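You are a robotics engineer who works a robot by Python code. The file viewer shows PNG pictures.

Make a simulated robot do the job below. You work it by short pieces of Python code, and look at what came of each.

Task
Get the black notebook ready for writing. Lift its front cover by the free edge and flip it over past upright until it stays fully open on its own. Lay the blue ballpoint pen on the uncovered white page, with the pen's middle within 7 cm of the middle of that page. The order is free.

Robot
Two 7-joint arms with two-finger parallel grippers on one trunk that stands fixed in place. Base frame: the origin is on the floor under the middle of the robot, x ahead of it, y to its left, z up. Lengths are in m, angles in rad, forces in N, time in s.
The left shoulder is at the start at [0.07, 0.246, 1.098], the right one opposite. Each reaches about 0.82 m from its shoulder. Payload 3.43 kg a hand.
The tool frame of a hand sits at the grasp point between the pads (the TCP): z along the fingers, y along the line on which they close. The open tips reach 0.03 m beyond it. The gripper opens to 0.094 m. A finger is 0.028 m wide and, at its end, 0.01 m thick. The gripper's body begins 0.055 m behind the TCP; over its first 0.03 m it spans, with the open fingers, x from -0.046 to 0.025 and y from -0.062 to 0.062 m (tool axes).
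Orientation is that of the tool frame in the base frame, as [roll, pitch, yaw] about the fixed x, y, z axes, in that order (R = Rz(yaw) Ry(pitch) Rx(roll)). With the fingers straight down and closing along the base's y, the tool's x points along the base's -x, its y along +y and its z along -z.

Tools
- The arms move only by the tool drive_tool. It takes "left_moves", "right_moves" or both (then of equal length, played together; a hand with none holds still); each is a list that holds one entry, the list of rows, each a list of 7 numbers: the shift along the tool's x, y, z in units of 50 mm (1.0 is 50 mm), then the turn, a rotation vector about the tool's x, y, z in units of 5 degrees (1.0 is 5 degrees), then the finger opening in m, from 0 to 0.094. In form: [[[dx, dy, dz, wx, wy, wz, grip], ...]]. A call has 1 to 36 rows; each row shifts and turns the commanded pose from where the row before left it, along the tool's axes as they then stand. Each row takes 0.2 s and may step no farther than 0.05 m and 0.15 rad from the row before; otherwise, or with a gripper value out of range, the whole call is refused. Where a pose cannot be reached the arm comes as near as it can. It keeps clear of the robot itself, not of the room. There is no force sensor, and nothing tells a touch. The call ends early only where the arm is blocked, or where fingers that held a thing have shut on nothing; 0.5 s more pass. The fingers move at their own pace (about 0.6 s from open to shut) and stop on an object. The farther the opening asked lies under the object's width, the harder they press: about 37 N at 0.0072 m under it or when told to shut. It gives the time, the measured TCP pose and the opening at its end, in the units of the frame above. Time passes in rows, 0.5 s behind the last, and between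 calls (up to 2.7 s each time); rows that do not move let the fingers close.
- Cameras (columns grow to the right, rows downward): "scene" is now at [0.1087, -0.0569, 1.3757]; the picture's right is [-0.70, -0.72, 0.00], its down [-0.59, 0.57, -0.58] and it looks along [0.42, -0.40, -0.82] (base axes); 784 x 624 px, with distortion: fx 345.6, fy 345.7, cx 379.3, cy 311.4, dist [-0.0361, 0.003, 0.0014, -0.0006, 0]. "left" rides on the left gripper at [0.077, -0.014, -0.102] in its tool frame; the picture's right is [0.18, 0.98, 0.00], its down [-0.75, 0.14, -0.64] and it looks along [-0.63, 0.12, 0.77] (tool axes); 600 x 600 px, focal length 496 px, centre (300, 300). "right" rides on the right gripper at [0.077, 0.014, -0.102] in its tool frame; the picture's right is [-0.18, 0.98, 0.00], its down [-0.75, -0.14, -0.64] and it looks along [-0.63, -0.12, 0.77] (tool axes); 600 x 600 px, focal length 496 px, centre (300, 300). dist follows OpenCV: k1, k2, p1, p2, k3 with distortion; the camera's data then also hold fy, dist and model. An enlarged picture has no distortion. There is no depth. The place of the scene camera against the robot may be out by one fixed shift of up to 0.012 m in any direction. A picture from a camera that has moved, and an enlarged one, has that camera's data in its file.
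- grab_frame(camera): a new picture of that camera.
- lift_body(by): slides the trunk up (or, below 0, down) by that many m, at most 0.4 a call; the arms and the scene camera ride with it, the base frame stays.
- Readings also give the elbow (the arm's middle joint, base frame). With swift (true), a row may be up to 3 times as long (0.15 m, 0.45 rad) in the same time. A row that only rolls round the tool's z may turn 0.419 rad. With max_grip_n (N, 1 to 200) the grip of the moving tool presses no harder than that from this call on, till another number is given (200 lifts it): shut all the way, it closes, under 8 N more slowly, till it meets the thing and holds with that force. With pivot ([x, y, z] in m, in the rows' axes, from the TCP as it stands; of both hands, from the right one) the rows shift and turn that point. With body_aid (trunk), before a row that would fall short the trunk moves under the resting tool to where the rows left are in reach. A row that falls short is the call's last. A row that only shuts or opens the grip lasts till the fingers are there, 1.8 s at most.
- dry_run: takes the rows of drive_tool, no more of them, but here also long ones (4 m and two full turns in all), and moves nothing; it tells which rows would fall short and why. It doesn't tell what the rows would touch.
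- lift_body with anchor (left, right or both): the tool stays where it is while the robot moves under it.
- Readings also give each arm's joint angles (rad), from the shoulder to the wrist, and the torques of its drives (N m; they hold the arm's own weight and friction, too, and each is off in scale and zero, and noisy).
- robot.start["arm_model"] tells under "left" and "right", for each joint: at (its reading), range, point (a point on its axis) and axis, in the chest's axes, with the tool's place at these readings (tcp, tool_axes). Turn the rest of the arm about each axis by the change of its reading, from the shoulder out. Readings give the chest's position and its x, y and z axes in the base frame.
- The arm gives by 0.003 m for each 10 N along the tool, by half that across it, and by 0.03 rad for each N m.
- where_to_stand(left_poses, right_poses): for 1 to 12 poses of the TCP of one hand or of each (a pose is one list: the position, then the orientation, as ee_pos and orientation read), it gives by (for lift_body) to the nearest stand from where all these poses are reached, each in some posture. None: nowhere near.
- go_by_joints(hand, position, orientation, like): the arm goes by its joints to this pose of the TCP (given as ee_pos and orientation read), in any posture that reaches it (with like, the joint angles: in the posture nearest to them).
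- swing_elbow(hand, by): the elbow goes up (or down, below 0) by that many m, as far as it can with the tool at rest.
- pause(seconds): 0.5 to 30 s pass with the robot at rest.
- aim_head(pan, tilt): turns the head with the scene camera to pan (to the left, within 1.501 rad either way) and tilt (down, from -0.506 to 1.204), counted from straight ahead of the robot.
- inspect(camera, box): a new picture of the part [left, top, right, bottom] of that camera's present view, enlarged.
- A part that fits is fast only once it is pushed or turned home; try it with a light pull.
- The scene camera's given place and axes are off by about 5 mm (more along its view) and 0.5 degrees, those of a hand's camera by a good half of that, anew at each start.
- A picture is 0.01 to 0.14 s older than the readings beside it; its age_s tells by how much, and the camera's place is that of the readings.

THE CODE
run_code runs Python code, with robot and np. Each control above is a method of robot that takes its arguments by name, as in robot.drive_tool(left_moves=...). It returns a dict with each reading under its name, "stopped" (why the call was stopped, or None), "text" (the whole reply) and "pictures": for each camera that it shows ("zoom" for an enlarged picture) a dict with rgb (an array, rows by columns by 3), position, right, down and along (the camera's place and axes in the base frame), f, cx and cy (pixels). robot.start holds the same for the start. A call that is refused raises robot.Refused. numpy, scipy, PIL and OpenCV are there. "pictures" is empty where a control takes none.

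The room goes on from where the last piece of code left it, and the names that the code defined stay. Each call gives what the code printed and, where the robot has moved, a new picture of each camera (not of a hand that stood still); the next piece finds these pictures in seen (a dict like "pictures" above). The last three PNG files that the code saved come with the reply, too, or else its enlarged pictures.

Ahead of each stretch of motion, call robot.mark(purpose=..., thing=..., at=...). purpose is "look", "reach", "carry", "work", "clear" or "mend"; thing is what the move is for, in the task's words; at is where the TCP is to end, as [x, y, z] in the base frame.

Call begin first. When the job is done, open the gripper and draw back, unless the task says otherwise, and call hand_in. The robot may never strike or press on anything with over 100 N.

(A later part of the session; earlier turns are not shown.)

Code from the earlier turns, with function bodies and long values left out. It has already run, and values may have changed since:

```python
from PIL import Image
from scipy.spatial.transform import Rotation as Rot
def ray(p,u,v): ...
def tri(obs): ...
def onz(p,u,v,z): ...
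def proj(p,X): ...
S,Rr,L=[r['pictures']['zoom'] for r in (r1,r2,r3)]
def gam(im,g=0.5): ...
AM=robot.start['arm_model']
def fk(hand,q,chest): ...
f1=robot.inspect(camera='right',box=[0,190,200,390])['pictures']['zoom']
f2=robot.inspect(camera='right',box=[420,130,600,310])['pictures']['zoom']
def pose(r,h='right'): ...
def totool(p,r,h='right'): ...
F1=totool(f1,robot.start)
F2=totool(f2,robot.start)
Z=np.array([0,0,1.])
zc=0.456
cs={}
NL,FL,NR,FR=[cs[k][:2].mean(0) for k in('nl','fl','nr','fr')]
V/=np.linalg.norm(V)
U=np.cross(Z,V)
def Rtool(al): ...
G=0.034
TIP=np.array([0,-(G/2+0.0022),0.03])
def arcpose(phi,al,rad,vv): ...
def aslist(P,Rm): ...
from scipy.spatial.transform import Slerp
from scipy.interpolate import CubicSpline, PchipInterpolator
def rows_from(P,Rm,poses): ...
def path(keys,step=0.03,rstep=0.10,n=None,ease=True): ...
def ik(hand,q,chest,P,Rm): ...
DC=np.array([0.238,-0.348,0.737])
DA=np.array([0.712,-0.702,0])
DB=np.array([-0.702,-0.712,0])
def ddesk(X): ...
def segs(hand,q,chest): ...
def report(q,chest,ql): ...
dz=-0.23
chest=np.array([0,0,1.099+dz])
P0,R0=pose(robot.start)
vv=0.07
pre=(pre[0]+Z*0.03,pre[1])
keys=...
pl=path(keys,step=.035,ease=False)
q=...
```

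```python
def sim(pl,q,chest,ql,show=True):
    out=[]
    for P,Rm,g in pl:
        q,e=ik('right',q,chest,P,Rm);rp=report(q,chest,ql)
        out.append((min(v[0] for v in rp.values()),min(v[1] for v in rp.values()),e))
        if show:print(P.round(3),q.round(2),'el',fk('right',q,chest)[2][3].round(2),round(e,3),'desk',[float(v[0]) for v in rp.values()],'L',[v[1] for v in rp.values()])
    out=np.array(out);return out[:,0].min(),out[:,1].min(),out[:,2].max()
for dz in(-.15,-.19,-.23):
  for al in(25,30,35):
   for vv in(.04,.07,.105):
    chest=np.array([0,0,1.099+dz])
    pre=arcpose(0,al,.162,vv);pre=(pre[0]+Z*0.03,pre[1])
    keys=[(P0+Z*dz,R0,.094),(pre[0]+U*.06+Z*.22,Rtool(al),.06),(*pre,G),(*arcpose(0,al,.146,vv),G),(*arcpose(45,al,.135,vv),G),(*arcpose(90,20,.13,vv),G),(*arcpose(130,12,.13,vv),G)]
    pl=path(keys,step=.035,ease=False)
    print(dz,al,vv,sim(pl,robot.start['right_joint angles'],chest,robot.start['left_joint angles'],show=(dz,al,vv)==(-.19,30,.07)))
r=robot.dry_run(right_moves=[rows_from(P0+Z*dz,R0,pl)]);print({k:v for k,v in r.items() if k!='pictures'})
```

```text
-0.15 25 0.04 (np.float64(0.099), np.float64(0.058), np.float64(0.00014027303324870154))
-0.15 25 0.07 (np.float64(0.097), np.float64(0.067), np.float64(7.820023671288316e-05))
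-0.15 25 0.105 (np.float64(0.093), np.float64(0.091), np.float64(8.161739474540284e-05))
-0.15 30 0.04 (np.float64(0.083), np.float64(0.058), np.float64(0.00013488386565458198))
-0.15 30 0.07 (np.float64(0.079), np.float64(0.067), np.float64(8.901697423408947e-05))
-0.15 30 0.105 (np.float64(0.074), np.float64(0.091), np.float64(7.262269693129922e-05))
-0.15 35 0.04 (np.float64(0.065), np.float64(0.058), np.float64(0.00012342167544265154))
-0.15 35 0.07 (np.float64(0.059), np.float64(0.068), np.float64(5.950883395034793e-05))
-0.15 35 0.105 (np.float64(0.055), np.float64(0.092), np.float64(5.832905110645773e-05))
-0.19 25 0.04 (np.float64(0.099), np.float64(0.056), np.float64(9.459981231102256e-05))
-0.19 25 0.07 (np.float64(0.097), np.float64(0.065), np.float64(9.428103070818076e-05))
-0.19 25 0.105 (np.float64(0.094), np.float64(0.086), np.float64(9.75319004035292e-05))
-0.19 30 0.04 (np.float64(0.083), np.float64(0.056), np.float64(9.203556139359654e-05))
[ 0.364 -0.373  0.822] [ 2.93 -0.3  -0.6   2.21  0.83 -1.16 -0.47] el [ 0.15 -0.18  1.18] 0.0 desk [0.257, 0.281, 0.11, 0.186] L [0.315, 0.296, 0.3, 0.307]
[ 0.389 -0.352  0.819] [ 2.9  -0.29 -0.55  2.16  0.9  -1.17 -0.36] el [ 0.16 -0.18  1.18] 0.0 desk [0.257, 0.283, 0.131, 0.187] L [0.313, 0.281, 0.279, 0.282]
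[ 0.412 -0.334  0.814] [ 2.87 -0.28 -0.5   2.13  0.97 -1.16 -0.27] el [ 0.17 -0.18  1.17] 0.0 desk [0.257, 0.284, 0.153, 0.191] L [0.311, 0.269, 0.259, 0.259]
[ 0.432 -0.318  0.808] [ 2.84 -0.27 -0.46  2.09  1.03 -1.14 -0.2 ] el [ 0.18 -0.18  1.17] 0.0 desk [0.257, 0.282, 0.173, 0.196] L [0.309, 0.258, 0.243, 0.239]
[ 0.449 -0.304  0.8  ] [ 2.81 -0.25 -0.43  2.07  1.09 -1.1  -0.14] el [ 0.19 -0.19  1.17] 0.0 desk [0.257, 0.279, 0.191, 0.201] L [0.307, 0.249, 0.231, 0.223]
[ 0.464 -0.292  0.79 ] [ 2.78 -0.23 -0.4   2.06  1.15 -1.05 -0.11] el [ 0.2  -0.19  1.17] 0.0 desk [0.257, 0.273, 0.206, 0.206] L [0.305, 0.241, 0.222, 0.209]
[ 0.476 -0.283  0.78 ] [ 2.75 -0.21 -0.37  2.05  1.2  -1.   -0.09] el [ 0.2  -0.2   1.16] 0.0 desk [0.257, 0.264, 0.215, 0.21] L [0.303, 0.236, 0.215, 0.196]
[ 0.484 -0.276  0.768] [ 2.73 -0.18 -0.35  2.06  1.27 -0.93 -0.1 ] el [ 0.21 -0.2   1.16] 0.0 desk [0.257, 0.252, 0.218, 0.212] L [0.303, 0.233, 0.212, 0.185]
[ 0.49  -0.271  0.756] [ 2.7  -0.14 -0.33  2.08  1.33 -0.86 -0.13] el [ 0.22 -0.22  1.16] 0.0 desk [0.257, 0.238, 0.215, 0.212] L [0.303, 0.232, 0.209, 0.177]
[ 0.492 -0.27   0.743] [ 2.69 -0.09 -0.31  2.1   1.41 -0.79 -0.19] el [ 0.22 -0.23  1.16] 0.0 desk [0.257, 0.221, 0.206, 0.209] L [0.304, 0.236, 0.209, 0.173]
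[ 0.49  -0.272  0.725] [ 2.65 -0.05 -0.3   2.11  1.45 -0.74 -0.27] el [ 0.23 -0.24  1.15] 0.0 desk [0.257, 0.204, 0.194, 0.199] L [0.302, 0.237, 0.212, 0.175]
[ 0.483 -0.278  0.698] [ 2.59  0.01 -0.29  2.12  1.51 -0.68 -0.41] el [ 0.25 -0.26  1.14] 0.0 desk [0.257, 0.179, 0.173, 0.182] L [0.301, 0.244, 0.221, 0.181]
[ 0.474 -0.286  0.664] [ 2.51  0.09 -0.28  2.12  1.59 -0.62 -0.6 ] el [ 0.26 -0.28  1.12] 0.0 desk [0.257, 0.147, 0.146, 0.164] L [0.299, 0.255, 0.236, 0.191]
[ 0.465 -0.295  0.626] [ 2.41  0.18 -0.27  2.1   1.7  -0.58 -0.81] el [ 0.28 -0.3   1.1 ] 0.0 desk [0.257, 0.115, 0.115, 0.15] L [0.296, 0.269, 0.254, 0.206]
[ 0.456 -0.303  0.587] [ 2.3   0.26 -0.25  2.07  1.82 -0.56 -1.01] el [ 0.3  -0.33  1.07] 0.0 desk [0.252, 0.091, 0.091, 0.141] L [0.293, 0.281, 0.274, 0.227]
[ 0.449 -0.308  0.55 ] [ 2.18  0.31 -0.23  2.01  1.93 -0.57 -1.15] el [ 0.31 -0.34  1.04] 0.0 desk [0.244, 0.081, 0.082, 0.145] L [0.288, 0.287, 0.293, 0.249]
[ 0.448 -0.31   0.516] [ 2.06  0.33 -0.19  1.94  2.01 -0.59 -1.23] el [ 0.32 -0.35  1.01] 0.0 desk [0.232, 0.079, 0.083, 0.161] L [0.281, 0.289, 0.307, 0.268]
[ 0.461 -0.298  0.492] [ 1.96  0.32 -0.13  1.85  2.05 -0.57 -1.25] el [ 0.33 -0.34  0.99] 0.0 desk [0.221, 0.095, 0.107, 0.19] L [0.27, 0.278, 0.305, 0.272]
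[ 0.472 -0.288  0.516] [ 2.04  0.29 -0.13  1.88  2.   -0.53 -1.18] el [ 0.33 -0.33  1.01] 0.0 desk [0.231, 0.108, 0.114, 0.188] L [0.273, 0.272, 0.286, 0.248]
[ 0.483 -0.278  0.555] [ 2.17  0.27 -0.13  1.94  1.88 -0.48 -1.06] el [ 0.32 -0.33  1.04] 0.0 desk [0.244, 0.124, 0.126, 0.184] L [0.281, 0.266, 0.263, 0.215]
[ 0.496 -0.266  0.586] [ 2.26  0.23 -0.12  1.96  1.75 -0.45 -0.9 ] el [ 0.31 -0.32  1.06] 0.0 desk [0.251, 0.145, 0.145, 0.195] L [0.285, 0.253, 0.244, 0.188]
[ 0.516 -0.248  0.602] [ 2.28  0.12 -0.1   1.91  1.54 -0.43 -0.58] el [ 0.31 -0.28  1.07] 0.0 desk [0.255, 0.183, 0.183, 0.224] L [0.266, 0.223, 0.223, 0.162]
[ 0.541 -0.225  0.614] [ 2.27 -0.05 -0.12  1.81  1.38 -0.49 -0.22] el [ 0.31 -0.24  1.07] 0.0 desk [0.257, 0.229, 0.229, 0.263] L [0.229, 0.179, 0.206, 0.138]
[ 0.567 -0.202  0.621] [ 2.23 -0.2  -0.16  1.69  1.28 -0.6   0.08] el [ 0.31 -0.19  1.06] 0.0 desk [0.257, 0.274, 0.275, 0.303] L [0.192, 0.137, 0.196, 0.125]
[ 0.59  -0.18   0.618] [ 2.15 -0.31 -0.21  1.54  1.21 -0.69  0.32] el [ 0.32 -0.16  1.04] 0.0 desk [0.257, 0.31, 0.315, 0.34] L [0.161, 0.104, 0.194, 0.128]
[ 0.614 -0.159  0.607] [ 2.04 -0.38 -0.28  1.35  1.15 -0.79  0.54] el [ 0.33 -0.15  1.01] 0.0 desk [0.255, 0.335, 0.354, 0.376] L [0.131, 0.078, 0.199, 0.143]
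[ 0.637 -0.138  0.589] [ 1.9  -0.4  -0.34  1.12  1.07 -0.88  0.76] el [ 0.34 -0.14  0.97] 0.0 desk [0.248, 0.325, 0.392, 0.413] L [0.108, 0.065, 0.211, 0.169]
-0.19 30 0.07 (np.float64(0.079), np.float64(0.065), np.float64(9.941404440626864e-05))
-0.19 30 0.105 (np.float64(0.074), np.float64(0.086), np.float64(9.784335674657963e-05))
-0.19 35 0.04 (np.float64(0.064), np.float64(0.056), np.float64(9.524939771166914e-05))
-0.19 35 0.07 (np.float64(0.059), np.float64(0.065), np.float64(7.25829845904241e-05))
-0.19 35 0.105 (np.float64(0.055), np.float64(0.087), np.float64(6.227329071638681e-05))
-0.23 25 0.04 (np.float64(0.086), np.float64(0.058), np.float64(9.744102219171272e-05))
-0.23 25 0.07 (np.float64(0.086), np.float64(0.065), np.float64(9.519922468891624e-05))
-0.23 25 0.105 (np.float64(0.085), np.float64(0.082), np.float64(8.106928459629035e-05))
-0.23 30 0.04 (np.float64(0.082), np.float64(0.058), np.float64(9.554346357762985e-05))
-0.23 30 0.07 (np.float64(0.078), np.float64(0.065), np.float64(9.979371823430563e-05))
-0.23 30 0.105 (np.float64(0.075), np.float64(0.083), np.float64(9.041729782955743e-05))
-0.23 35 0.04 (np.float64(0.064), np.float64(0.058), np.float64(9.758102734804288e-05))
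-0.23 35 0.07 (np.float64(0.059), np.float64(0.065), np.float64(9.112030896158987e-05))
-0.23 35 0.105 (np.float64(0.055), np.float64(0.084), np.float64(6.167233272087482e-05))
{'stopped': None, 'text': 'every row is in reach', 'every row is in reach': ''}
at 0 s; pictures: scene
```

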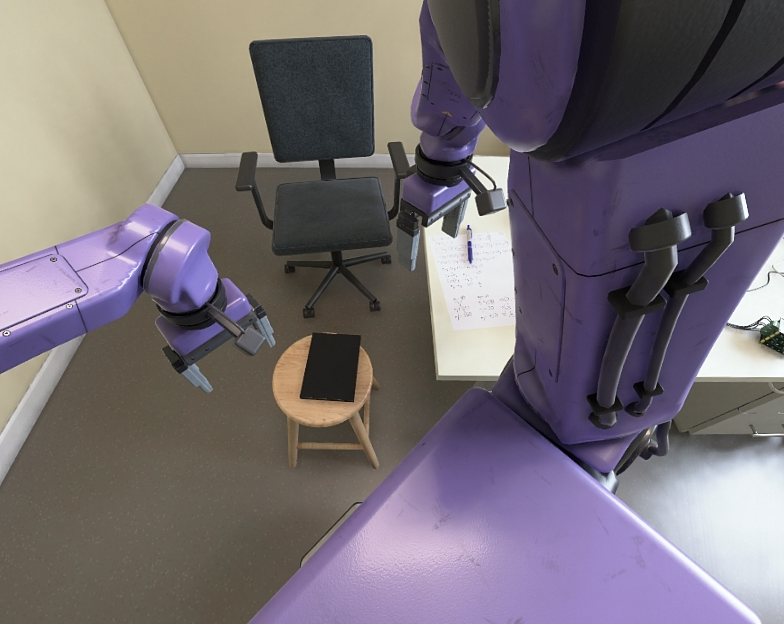

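```python
s0=robot.start['pictures']['scene']
print('wall',onz(s0,185,167,0),onz(s0,0,485,0))
robot.mark(purpose='reach',thing='black notebook',at=[0.336,-0.396,0.823])
rA=robot.lift_body(by=-0.19);print(rA['text'])
def zoomat(cam,X,half,p=None):
    r=robot.grab_frame(camera=cam);p=r['pictures'][cam];u_,v_=proj(p,X);h,w=p['rgb'].shape[:2]
    u_=np.clip(u_,half,w-half);v_=np.clip(v_,half,h-half)
    r=robot.inspect(camera=cam,box=[int(u_-half),int(v_-half),int(u_+half),int(v_+half)])
    return r['pictures']['zoom']
S2=zoomat('scene',(NL+FR)/2,58)
```

```text
wall [ 2.6839 -0.6241 -0.    ] [1.2273 0.829  0.    ]
time_s: 2.8
left_ee_pos: [0.4174, -0.0761, 0.7573]
left_orientation: [3.141, -0.001, -3.14]
left_finger_gap: 0.0938
left_joint angles: [1.998, 0.084, 1.272, 1.616, 1.538, 1.566, -2.192]
left_joint torques: [13.78, 1.58, 7.36, -2.09, 0.13, -0.02, -0.21]
left_elbow: [0.3364, 0.2445, 1.0196]
right_ee_pos: [0.3374, -0.3948, 0.8243]
right_orientation: [-3.141, 0.003, -3.141]
right_finger_gap: 0.0939
right_joint angles: [2.962, -0.307, -0.658, 2.257, 0.742, -1.14, -0.583]
right_joint torques: [7.12, -0.47, -1.59, -6.93, -0.16, 0.02, 0.1]
right_elbow: [0.1438, -0.1753, 1.1814]
trunk travel left (down, up): [-0.488, 0.352]
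chest position: [0.0005, -0.0007, 0.9081]
chest axes: [[1.0, 0.0, -0.0001], [0.0, 1.0, 0.0001], [0.0001, -0.0001, 1.0]]
head pan, tilt: [-0.77, 0.953]
at 3 s; pictures: scene, right, left, 023_zoom.png
```

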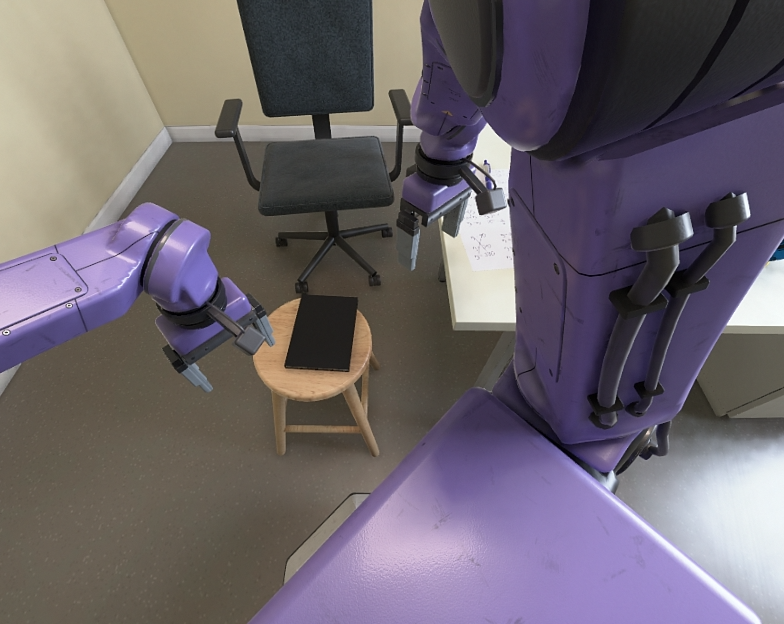

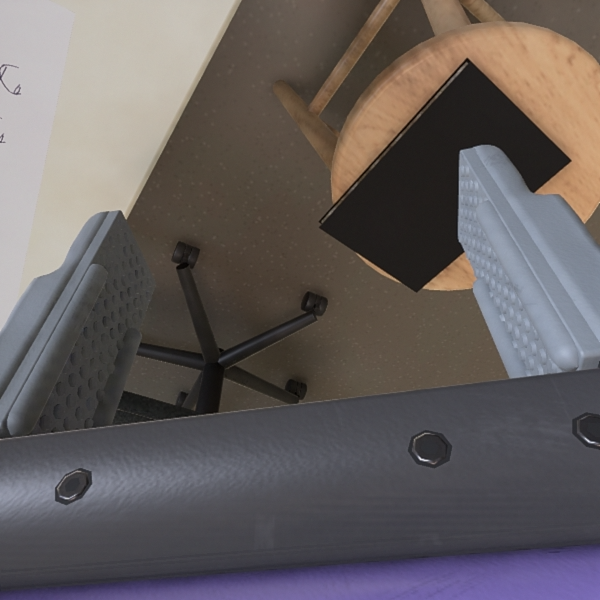

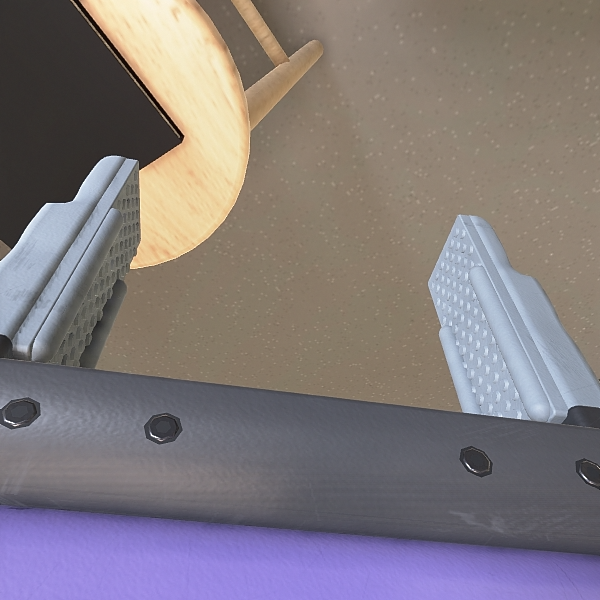

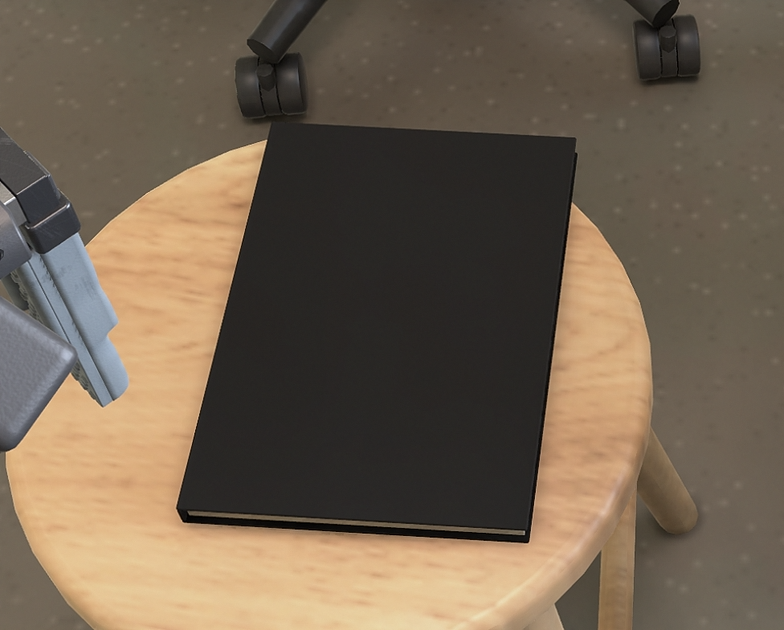

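```python
seenA=dict(seen)
R2=robot.inspect(camera='right',box=[310,40,580,310])['pictures']['zoom']
R2a=robot.inspect(camera='right',box=[300,160,400,260])['pictures']['zoom']
L2a=robot.inspect(camera='left',box=[110,70,210,170])['pictures']['zoom']
for n,p in(('a',R2),('b',R2a),('c',L2a)):
    Image.fromarray(gam(p['rgb'])).resize((1200,1200),Image.BICUBIC).save(n+'.png')
```

```text
at 3 s; pictures: a.png, b.png, c.png
```

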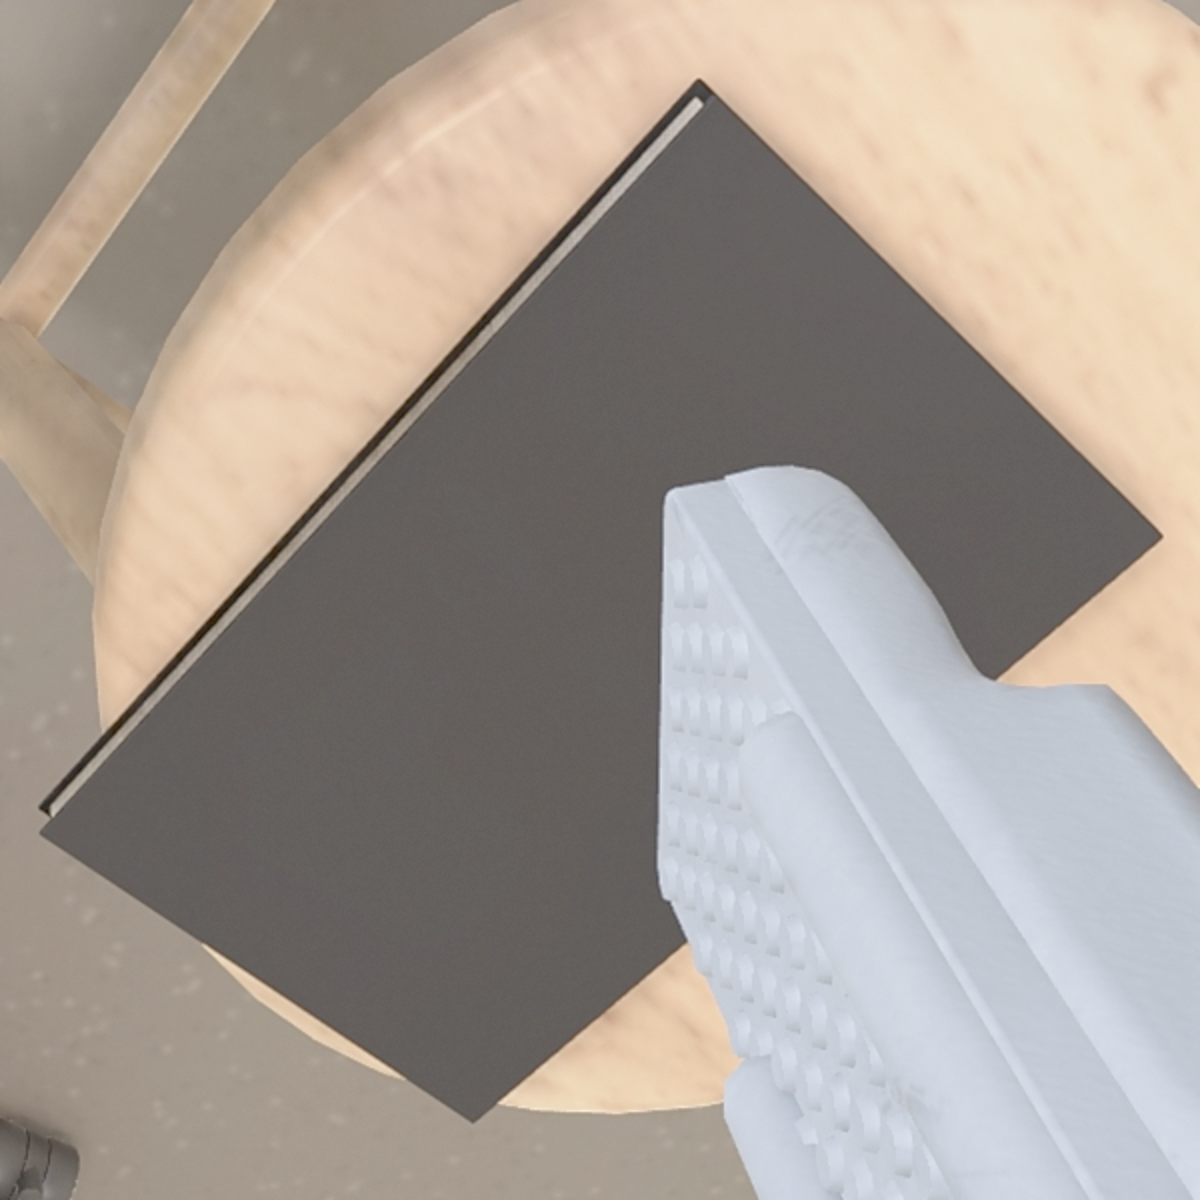

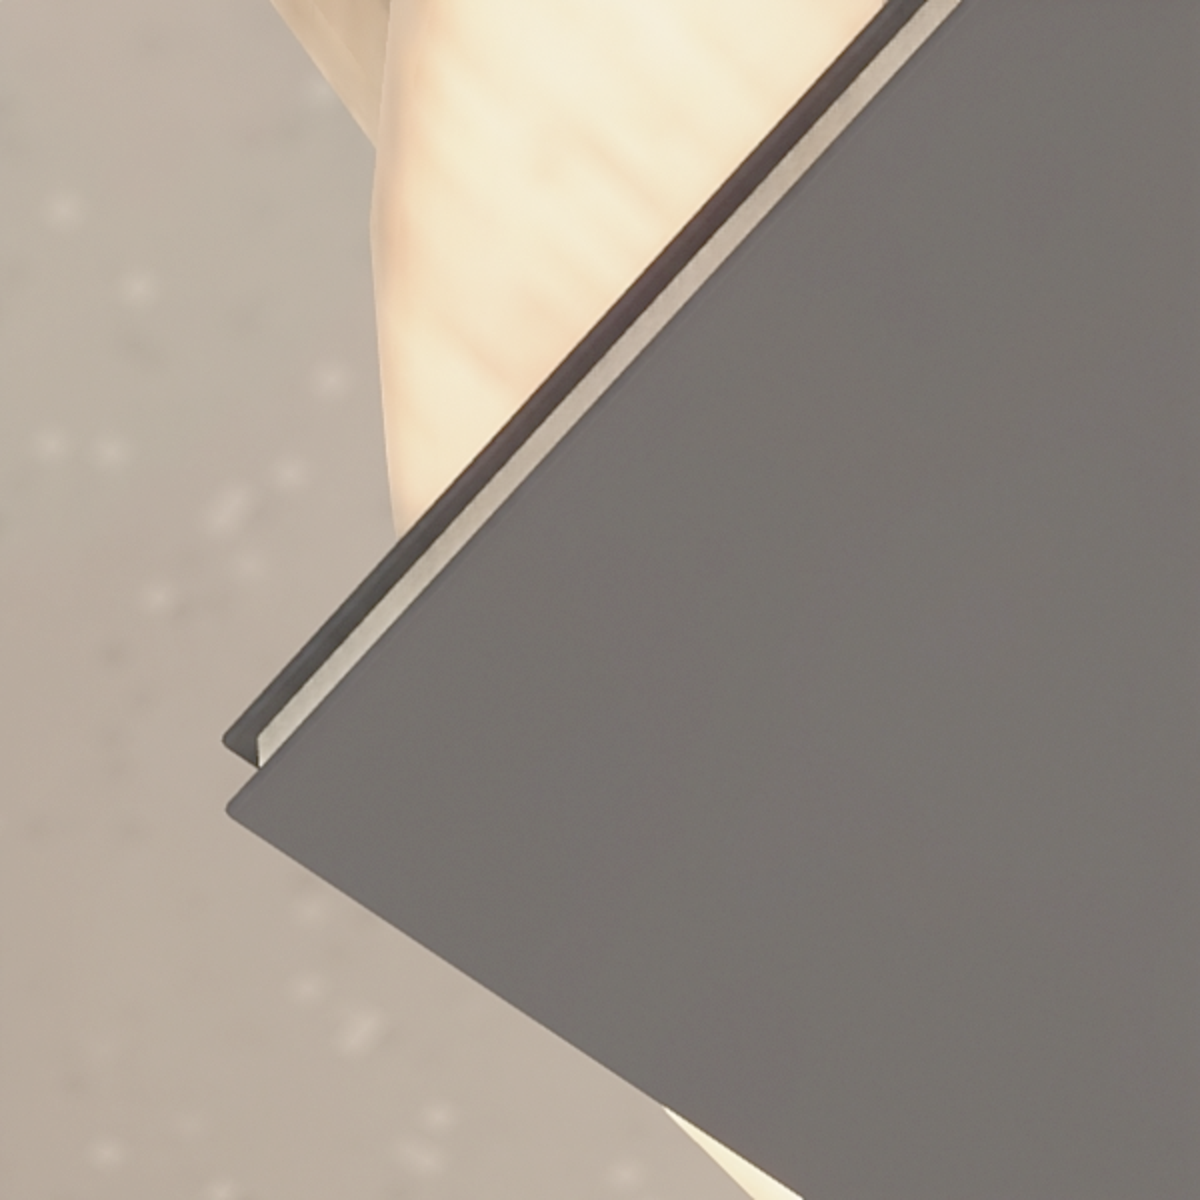

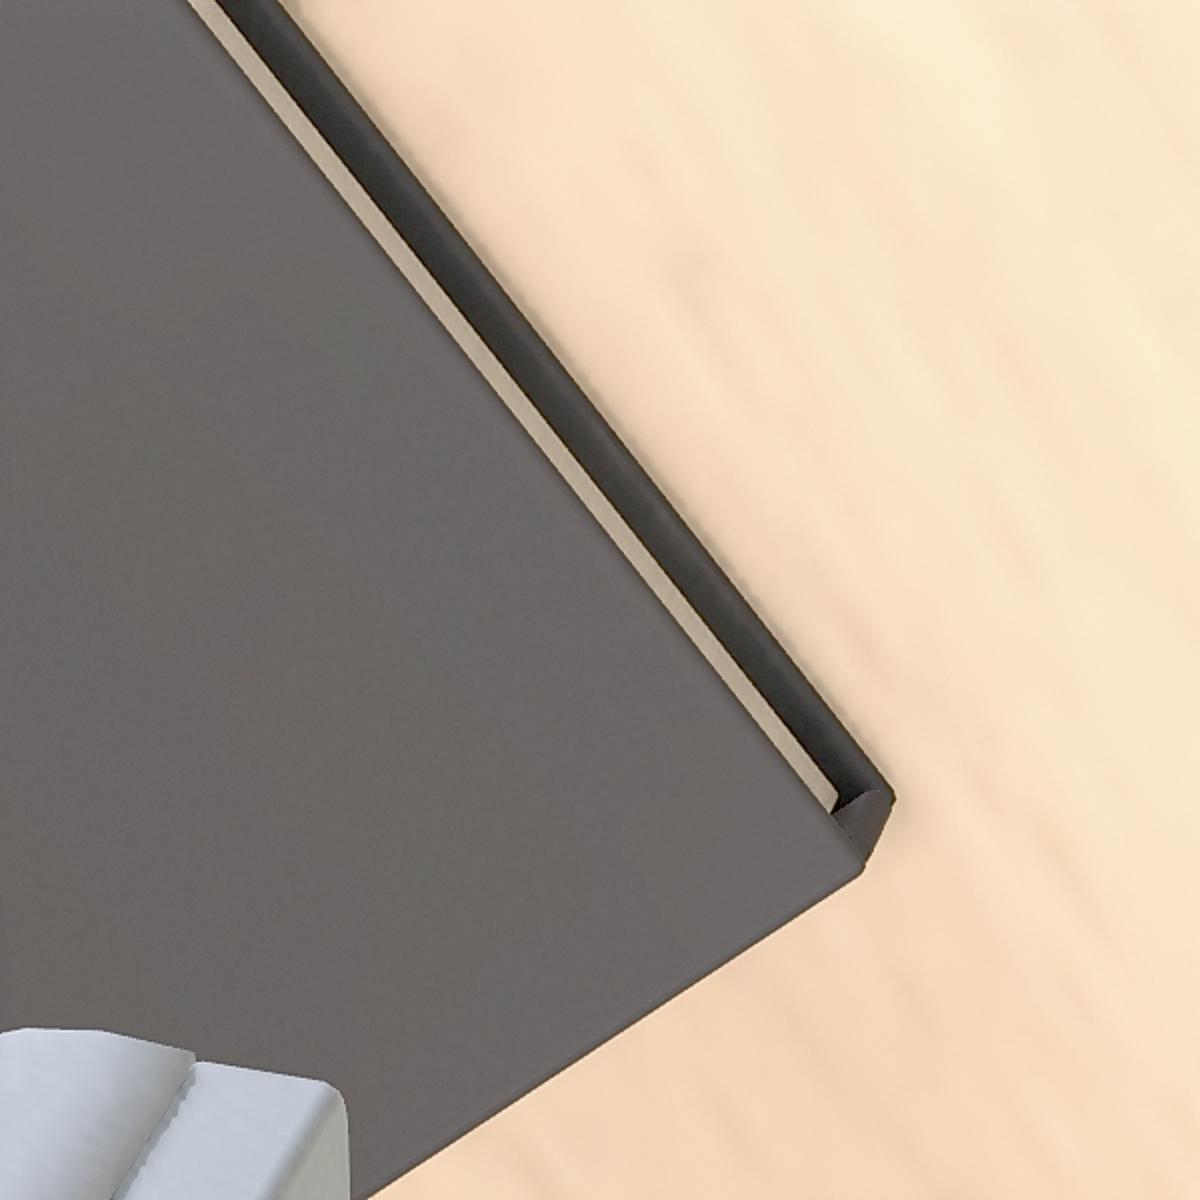

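```python
def vert(p,u_,v_,X):
    o,d=ray(p,u_,v_);t=((X-o)[:2]@d[:2])/(d[:2]@d[:2]);return o+t*d
T=onz(R2a,225/2,813/2,zc);B=vert(R2a,222/2,738/2,T);print(T,B,T-B)
pg=onz(R2a,257/2,737/2,B[2]+.002);print((pg-T)@U,(pg-T)@V)
T=onz(L2a,862/2,875/2,zc);B=vert(L2a,896/2,798/2,T);print(T,B,T-B)
print('fr',tri([(Rr,35,355),(R2,39/2,832/2)]),'fl',tri([(Rr,217,490),(R2,473/2,1123/2)]),'nl',tri([(Rr,483,224),(R2,1163/2,537/2)]))
print('S fr',tri([(S,542,122),(S2,576,138)]),'fl',tri([(S,310,109),(S2,271,123)]),'nl',tri([(S,247,421),(S2,177,508)]))
for z in(.45,.455,.46,.465):
    c4=[onz(R2,u_/2,v_/2,z) for u_,v_ in((39,832),(473,1123),(1163,537),(712,96))]
    print(z,[round(float(np.linalg.norm(c4[i]-c4[i-1])),4) for i in range(4)],c4)
chest=np.array(rA['chest position'])
PR,RR=pose(rA);PL,RL=pose(rA,'left')
al=30;vv=.09
pre=arcpose(0,al,.160,vv);pre=(pre[0]+Z*0.02,pre[1])
via=(pre[0]+U*.055+Z*.23,Rtool(al-3),.05)
stop1=(pre[0]+U*.025+Z*.13,Rtool(al),G)
plR=path([(PR,RR,.094),via,stop1],step=.028,rstep=.085)
for dxy,yaw in(((0,.15),-30),((-.02,.19),-45),((0,.2),0)):
    tl=(PL+np.array([*dxy,0]),Rot.from_euler('z',yaw,degrees=True).as_matrix()@RL,.094)
    plL=path([(PL,RL,.094),tl],n=len(plR))
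    ql=rA['left_joint angles']
    for P,Rm,g in plL:ql,e=ik('left',ql,chest,P,Rm)
    print(ql,e,fk('left',ql,chest)[2][3])
    keys=[stop1,(*pre,G),(*arcpose(0,al,.146,vv),G),(*arcpose(45,al,.135,vv),G),(*arcpose(90,20,.13,vv),G),(*arcpose(135,12,.13,vv),G)]
    print(sim(plR+path(keys),rA['right_joint angles'],chest,ql,show=False))
    print(len(plR),robot.dry_run(right_moves=[rows_from(PR,RR,plR)],left_moves=[rows_from(PL,RL,plL)])['text'])
```

```text
[ 0.5492 -0.4137  0.456 ] [ 0.5492 -0.4136  0.4428] [-0.     -0.0001  0.0132]
0.0018054595268357984 -0.003019701410036169
[ 0.523  -0.1558  0.456 ] [ 0.5229 -0.1559  0.4422] [0.     0.0001 0.0138]
fr (array([ 0.5378, -0.4111,  0.4737]), [0.0012, 0.0012]) fl (array([ 0.6529, -0.3114,  0.4661]), [0.0014, 0.0014]) nl (array([ 0.5154, -0.1539,  0.4601]), [0.0012, 0.0012])
S fr (array([ 0.5452, -0.4017,  0.4707]), [0.0003, 0.0003]) fl (array([ 0.6577, -0.3025,  0.4675]), [0.0002, 0.0002]) nl (array([ 0.5128, -0.1476,  0.4758]), [0.0003, 0.0003])
0.45 [0.2157, 0.1547, 0.2163, 0.1546] [array([ 0.5521, -0.414 ,  0.45  ]), array([ 0.6669, -0.3103,  0.45  ]), array([ 0.5218, -0.1499,  0.45  ]), array([ 0.4074, -0.254 ,  0.45  ])]
0.455 [0.2134, 0.153, 0.2141, 0.153] [array([ 0.5491, -0.4136,  0.455 ]), array([ 0.6627, -0.3111,  0.455 ]), array([ 0.5191, -0.1524,  0.455 ]), array([ 0.4059, -0.2554,  0.455 ])]
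0.46 [0.2111, 0.1514, 0.2118, 0.1514] [array([ 0.546 , -0.4133,  0.46  ]), array([ 0.6584, -0.3118,  0.46  ]), array([ 0.5163, -0.1548,  0.46  ]), array([ 0.4044, -0.2567,  0.46  ])]
0.465 [0.2089, 0.1498, 0.2095, 0.1498] [array([ 0.5429, -0.4129,  0.465 ]), array([ 0.6541, -0.3126,  0.465 ]), array([ 0.5136, -0.1572,  0.465 ]), array([ 0.4028, -0.258 ,  0.465 ])]
[ 2.1046  0.5625  1.1454  1.9982  1.4904  1.5367 -2.8279] 9.893158641755845e-05 [0.2998 0.3773 1.0296]
(np.float64(0.078), np.float64(0.225), np.float64(7.721556435510498e-05))
15 every row is in reach
[ 2.2575  0.671   1.0004  2.1359  1.56    1.4545 -3.002 ] 0.030966830403977928 [0.2679 0.4062 1.0494]
(np.float64(0.078), np.float64(0.265), np.float64(7.721556435510498e-05))
15 left hand would fall short: row 14, 15 (row 14: joint 7 at its end (1 is at the shoulder); short by 0.009 m and 0.035 rad; another posture of the arm reaches the last pose; with body_aid the robot looks for a place from which the rows are in reach)
[ 2.1476  0.7231  1.0872  2.0761  1.4542  1.5598 -2.3967] 3.1493312976454295e-07 [0.2744 0.4176 1.0245]
(np.float64(0.078), np.float64(0.275), np.float64(7.721556435510498e-05))
15 every row is in reach
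at 3 s; pictures: scene
```

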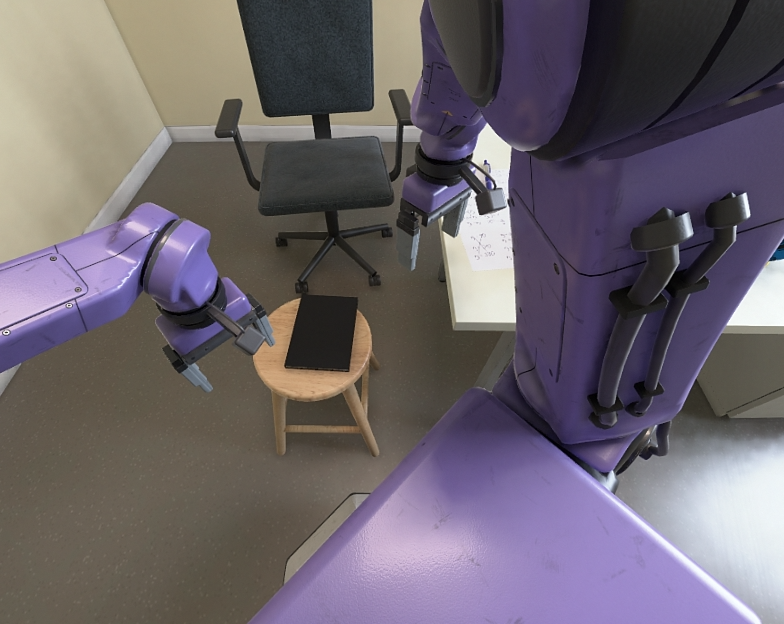

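```python
plL=path([(PL,RL,.094),(PL+np.array([0,.15,0]),RL,.094)],n=len(plR))
robot.mark(purpose='reach',thing='free edge of the black notebook\'s front cover',at=[float(x) for x in arcpose(0,al,.149,vv)[0]])
rB=robot.drive_tool(right_moves=[rows_from(PR,RR,plR)],left_moves=[rows_from(PL,RL,plL)]);print(rB['text'])
cmd=plR[-1];print(cmd[0],aslist(*cmd[:2]))
q=rA['right_joint angles']
for P,Rm,g in plR:q,e=ik('right',q,chest,P,Rm)
print('pred',q)
print(report(rB['right_joint angles'],np.array(rB['chest position']),rB['left_joint angles']))
```

```text
time_s: 6.4
left_ee_pos: [0.4171, 0.0742, 0.757]
left_orientation: [3.141, -0.001, 3.142]
left_finger_gap: 0.0938
left_joint angles: [2.094, 0.565, 1.154, 2.0, 1.48, 1.541, -2.3]
left_joint torques: [13.32, -1.49, 7.02, -2.19, 0.08, 0.02, -0.14]
left_elbow: [0.3037, 0.38, 1.0262]
right_ee_pos: [0.4811, -0.3086, 0.6404]
right_orientation: [2.617, -0.002, 2.312]
right_finger_gap: 0.034
right_joint angles: [2.428, 0.155, -0.307, 2.046, 1.578, -0.634, -0.641]
right_joint torques: [12.97, -1.22, 0.3, -3.68, 0.28, -0.22, 0.13]
right_elbow: [0.2792, -0.3013, 1.1049]
left joints allow a turn about the tool's z of: [0.698, -6.109]
right joints allow a turn about the tool's z of: [3.491, -2.443]
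trunk travel left (down, up): [-0.488, 0.352]
chest position: [0.0005, -0.0006, 0.9082]
chest axes: [[1.0, 0.0, -0.0001], [0.0, 1.0, -0.0001], [0.0001, 0.0001, 1.0]]
head pan, tilt: [-0.77, 0.953]
[ 0.481  -0.3068  0.6416] [0.48095211035153124, -0.3067600416761031, 0.6415807621135331, 2.6179938779914944, 0.0, 2.3090675322624636]
pred [ 2.4323  0.1532 -0.2998  2.0512  1.585  -0.6235 -0.6464]
{'up': (np.float64(0.256), 0.409), 'fore': (np.float64(0.124), 0.416), 'hand': (np.float64(0.124), 0.405), 'cam': (np.float64(0.151), 0.362)}
at 6 s; pictures: scene, right, left
```

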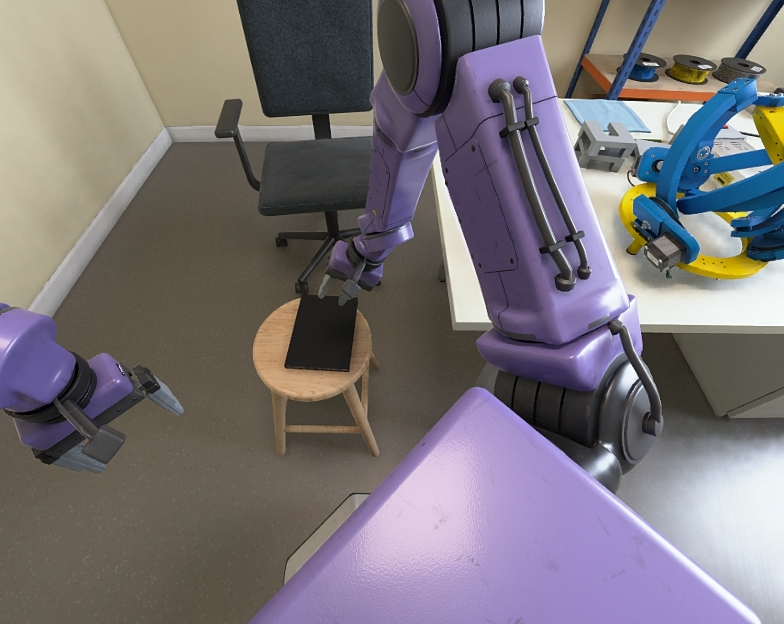

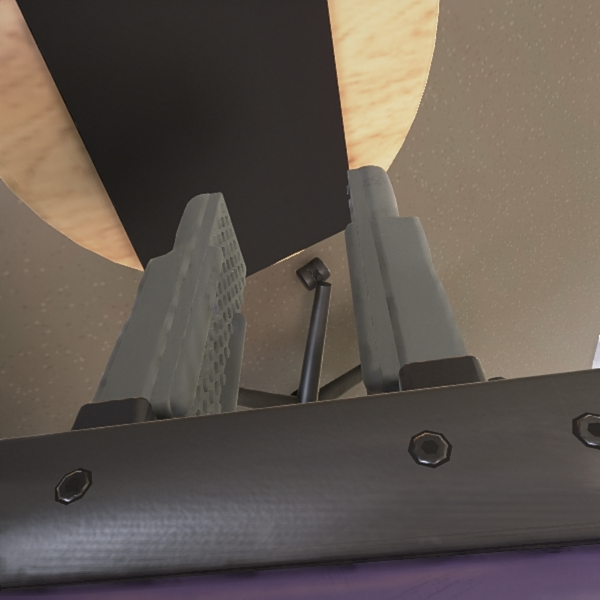

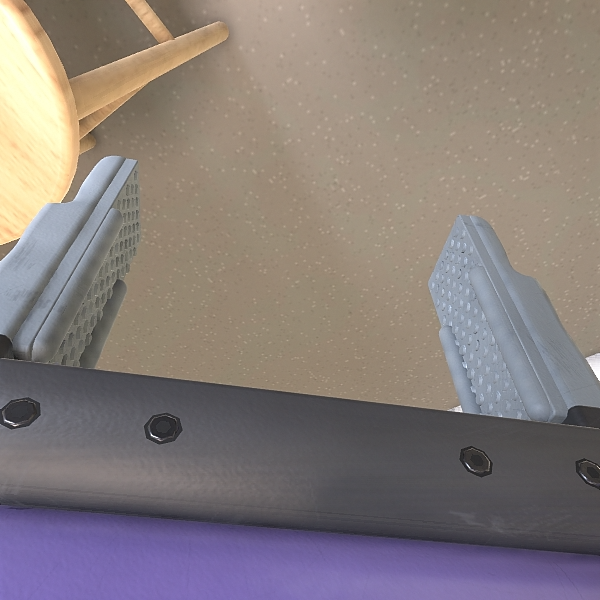

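```python
seenB=dict(seen)
for r,p in((robot.start,robot.start['pictures']['right']),(rA,seenA['right']),(rB,seenB['right'])):
    t=totool(p,r);print(p['position'],t['position'],t['along'],t['right'],'fk-read',fk('right',r['right_joint angles'],np.array(r['chest position']))[0]-r['right_ee_pos'])
for s in(robot.start['pictures'],seenA,seenB):print(s['scene']['position'],s['scene']['along'])
S3=robot.inspect(camera='scene',box=[275,260,395,380])['pictures']['zoom']
R3=robot.inspect(camera='right',box=[110,130,410,430])['pictures']['zoom']
Image.fromarray(gam(S3['rgb'],.7)).resize((S3['rgb'].shape[1]*2,S3['rgb'].shape[0]*2),Image.BICUBIC).save('a.png')
Image.fromarray(gam(R3['rgb'],.7)).resize((1200,1200),Image.BICUBIC).save('b.png')
Image.fromarray(gam(seenB['right']['rgb'],.6)).resize((1200,1200),Image.BICUBIC).save('c.png')
```

```text
[ 0.2592 -0.3793  1.1152] [ 0.0768  0.0161 -0.1023] [-0.6309 -0.116   0.7671] [-0.1827  0.9831 -0.0016] fk-read [0.0007 0.0005 0.0027]
[ 0.2606 -0.3808  0.9252] [ 0.0765  0.014  -0.1011] [-0.6292 -0.1177  0.7682] [-0.1835  0.9831  0.0004] fk-read [-0.0003 -0.0007  0.0008]
[ 0.4012 -0.2773  0.7354] [ 0.0772  0.0148 -0.101 ] [-0.6311 -0.1186  0.7665] [-0.1825  0.9832  0.0017] fk-read [-0.0006 -0.0006  0.0006]
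[ 0.1087 -0.0569  1.3757] [ 0.4159 -0.4033 -0.8151]
[ 0.1086 -0.0569  1.186 ] [ 0.4158 -0.4033 -0.8151]
[ 0.1086 -0.0567  1.1862] [ 0.4158 -0.4035 -0.815 ]
at 6 s; pictures: a.png, b.png, c.png
```

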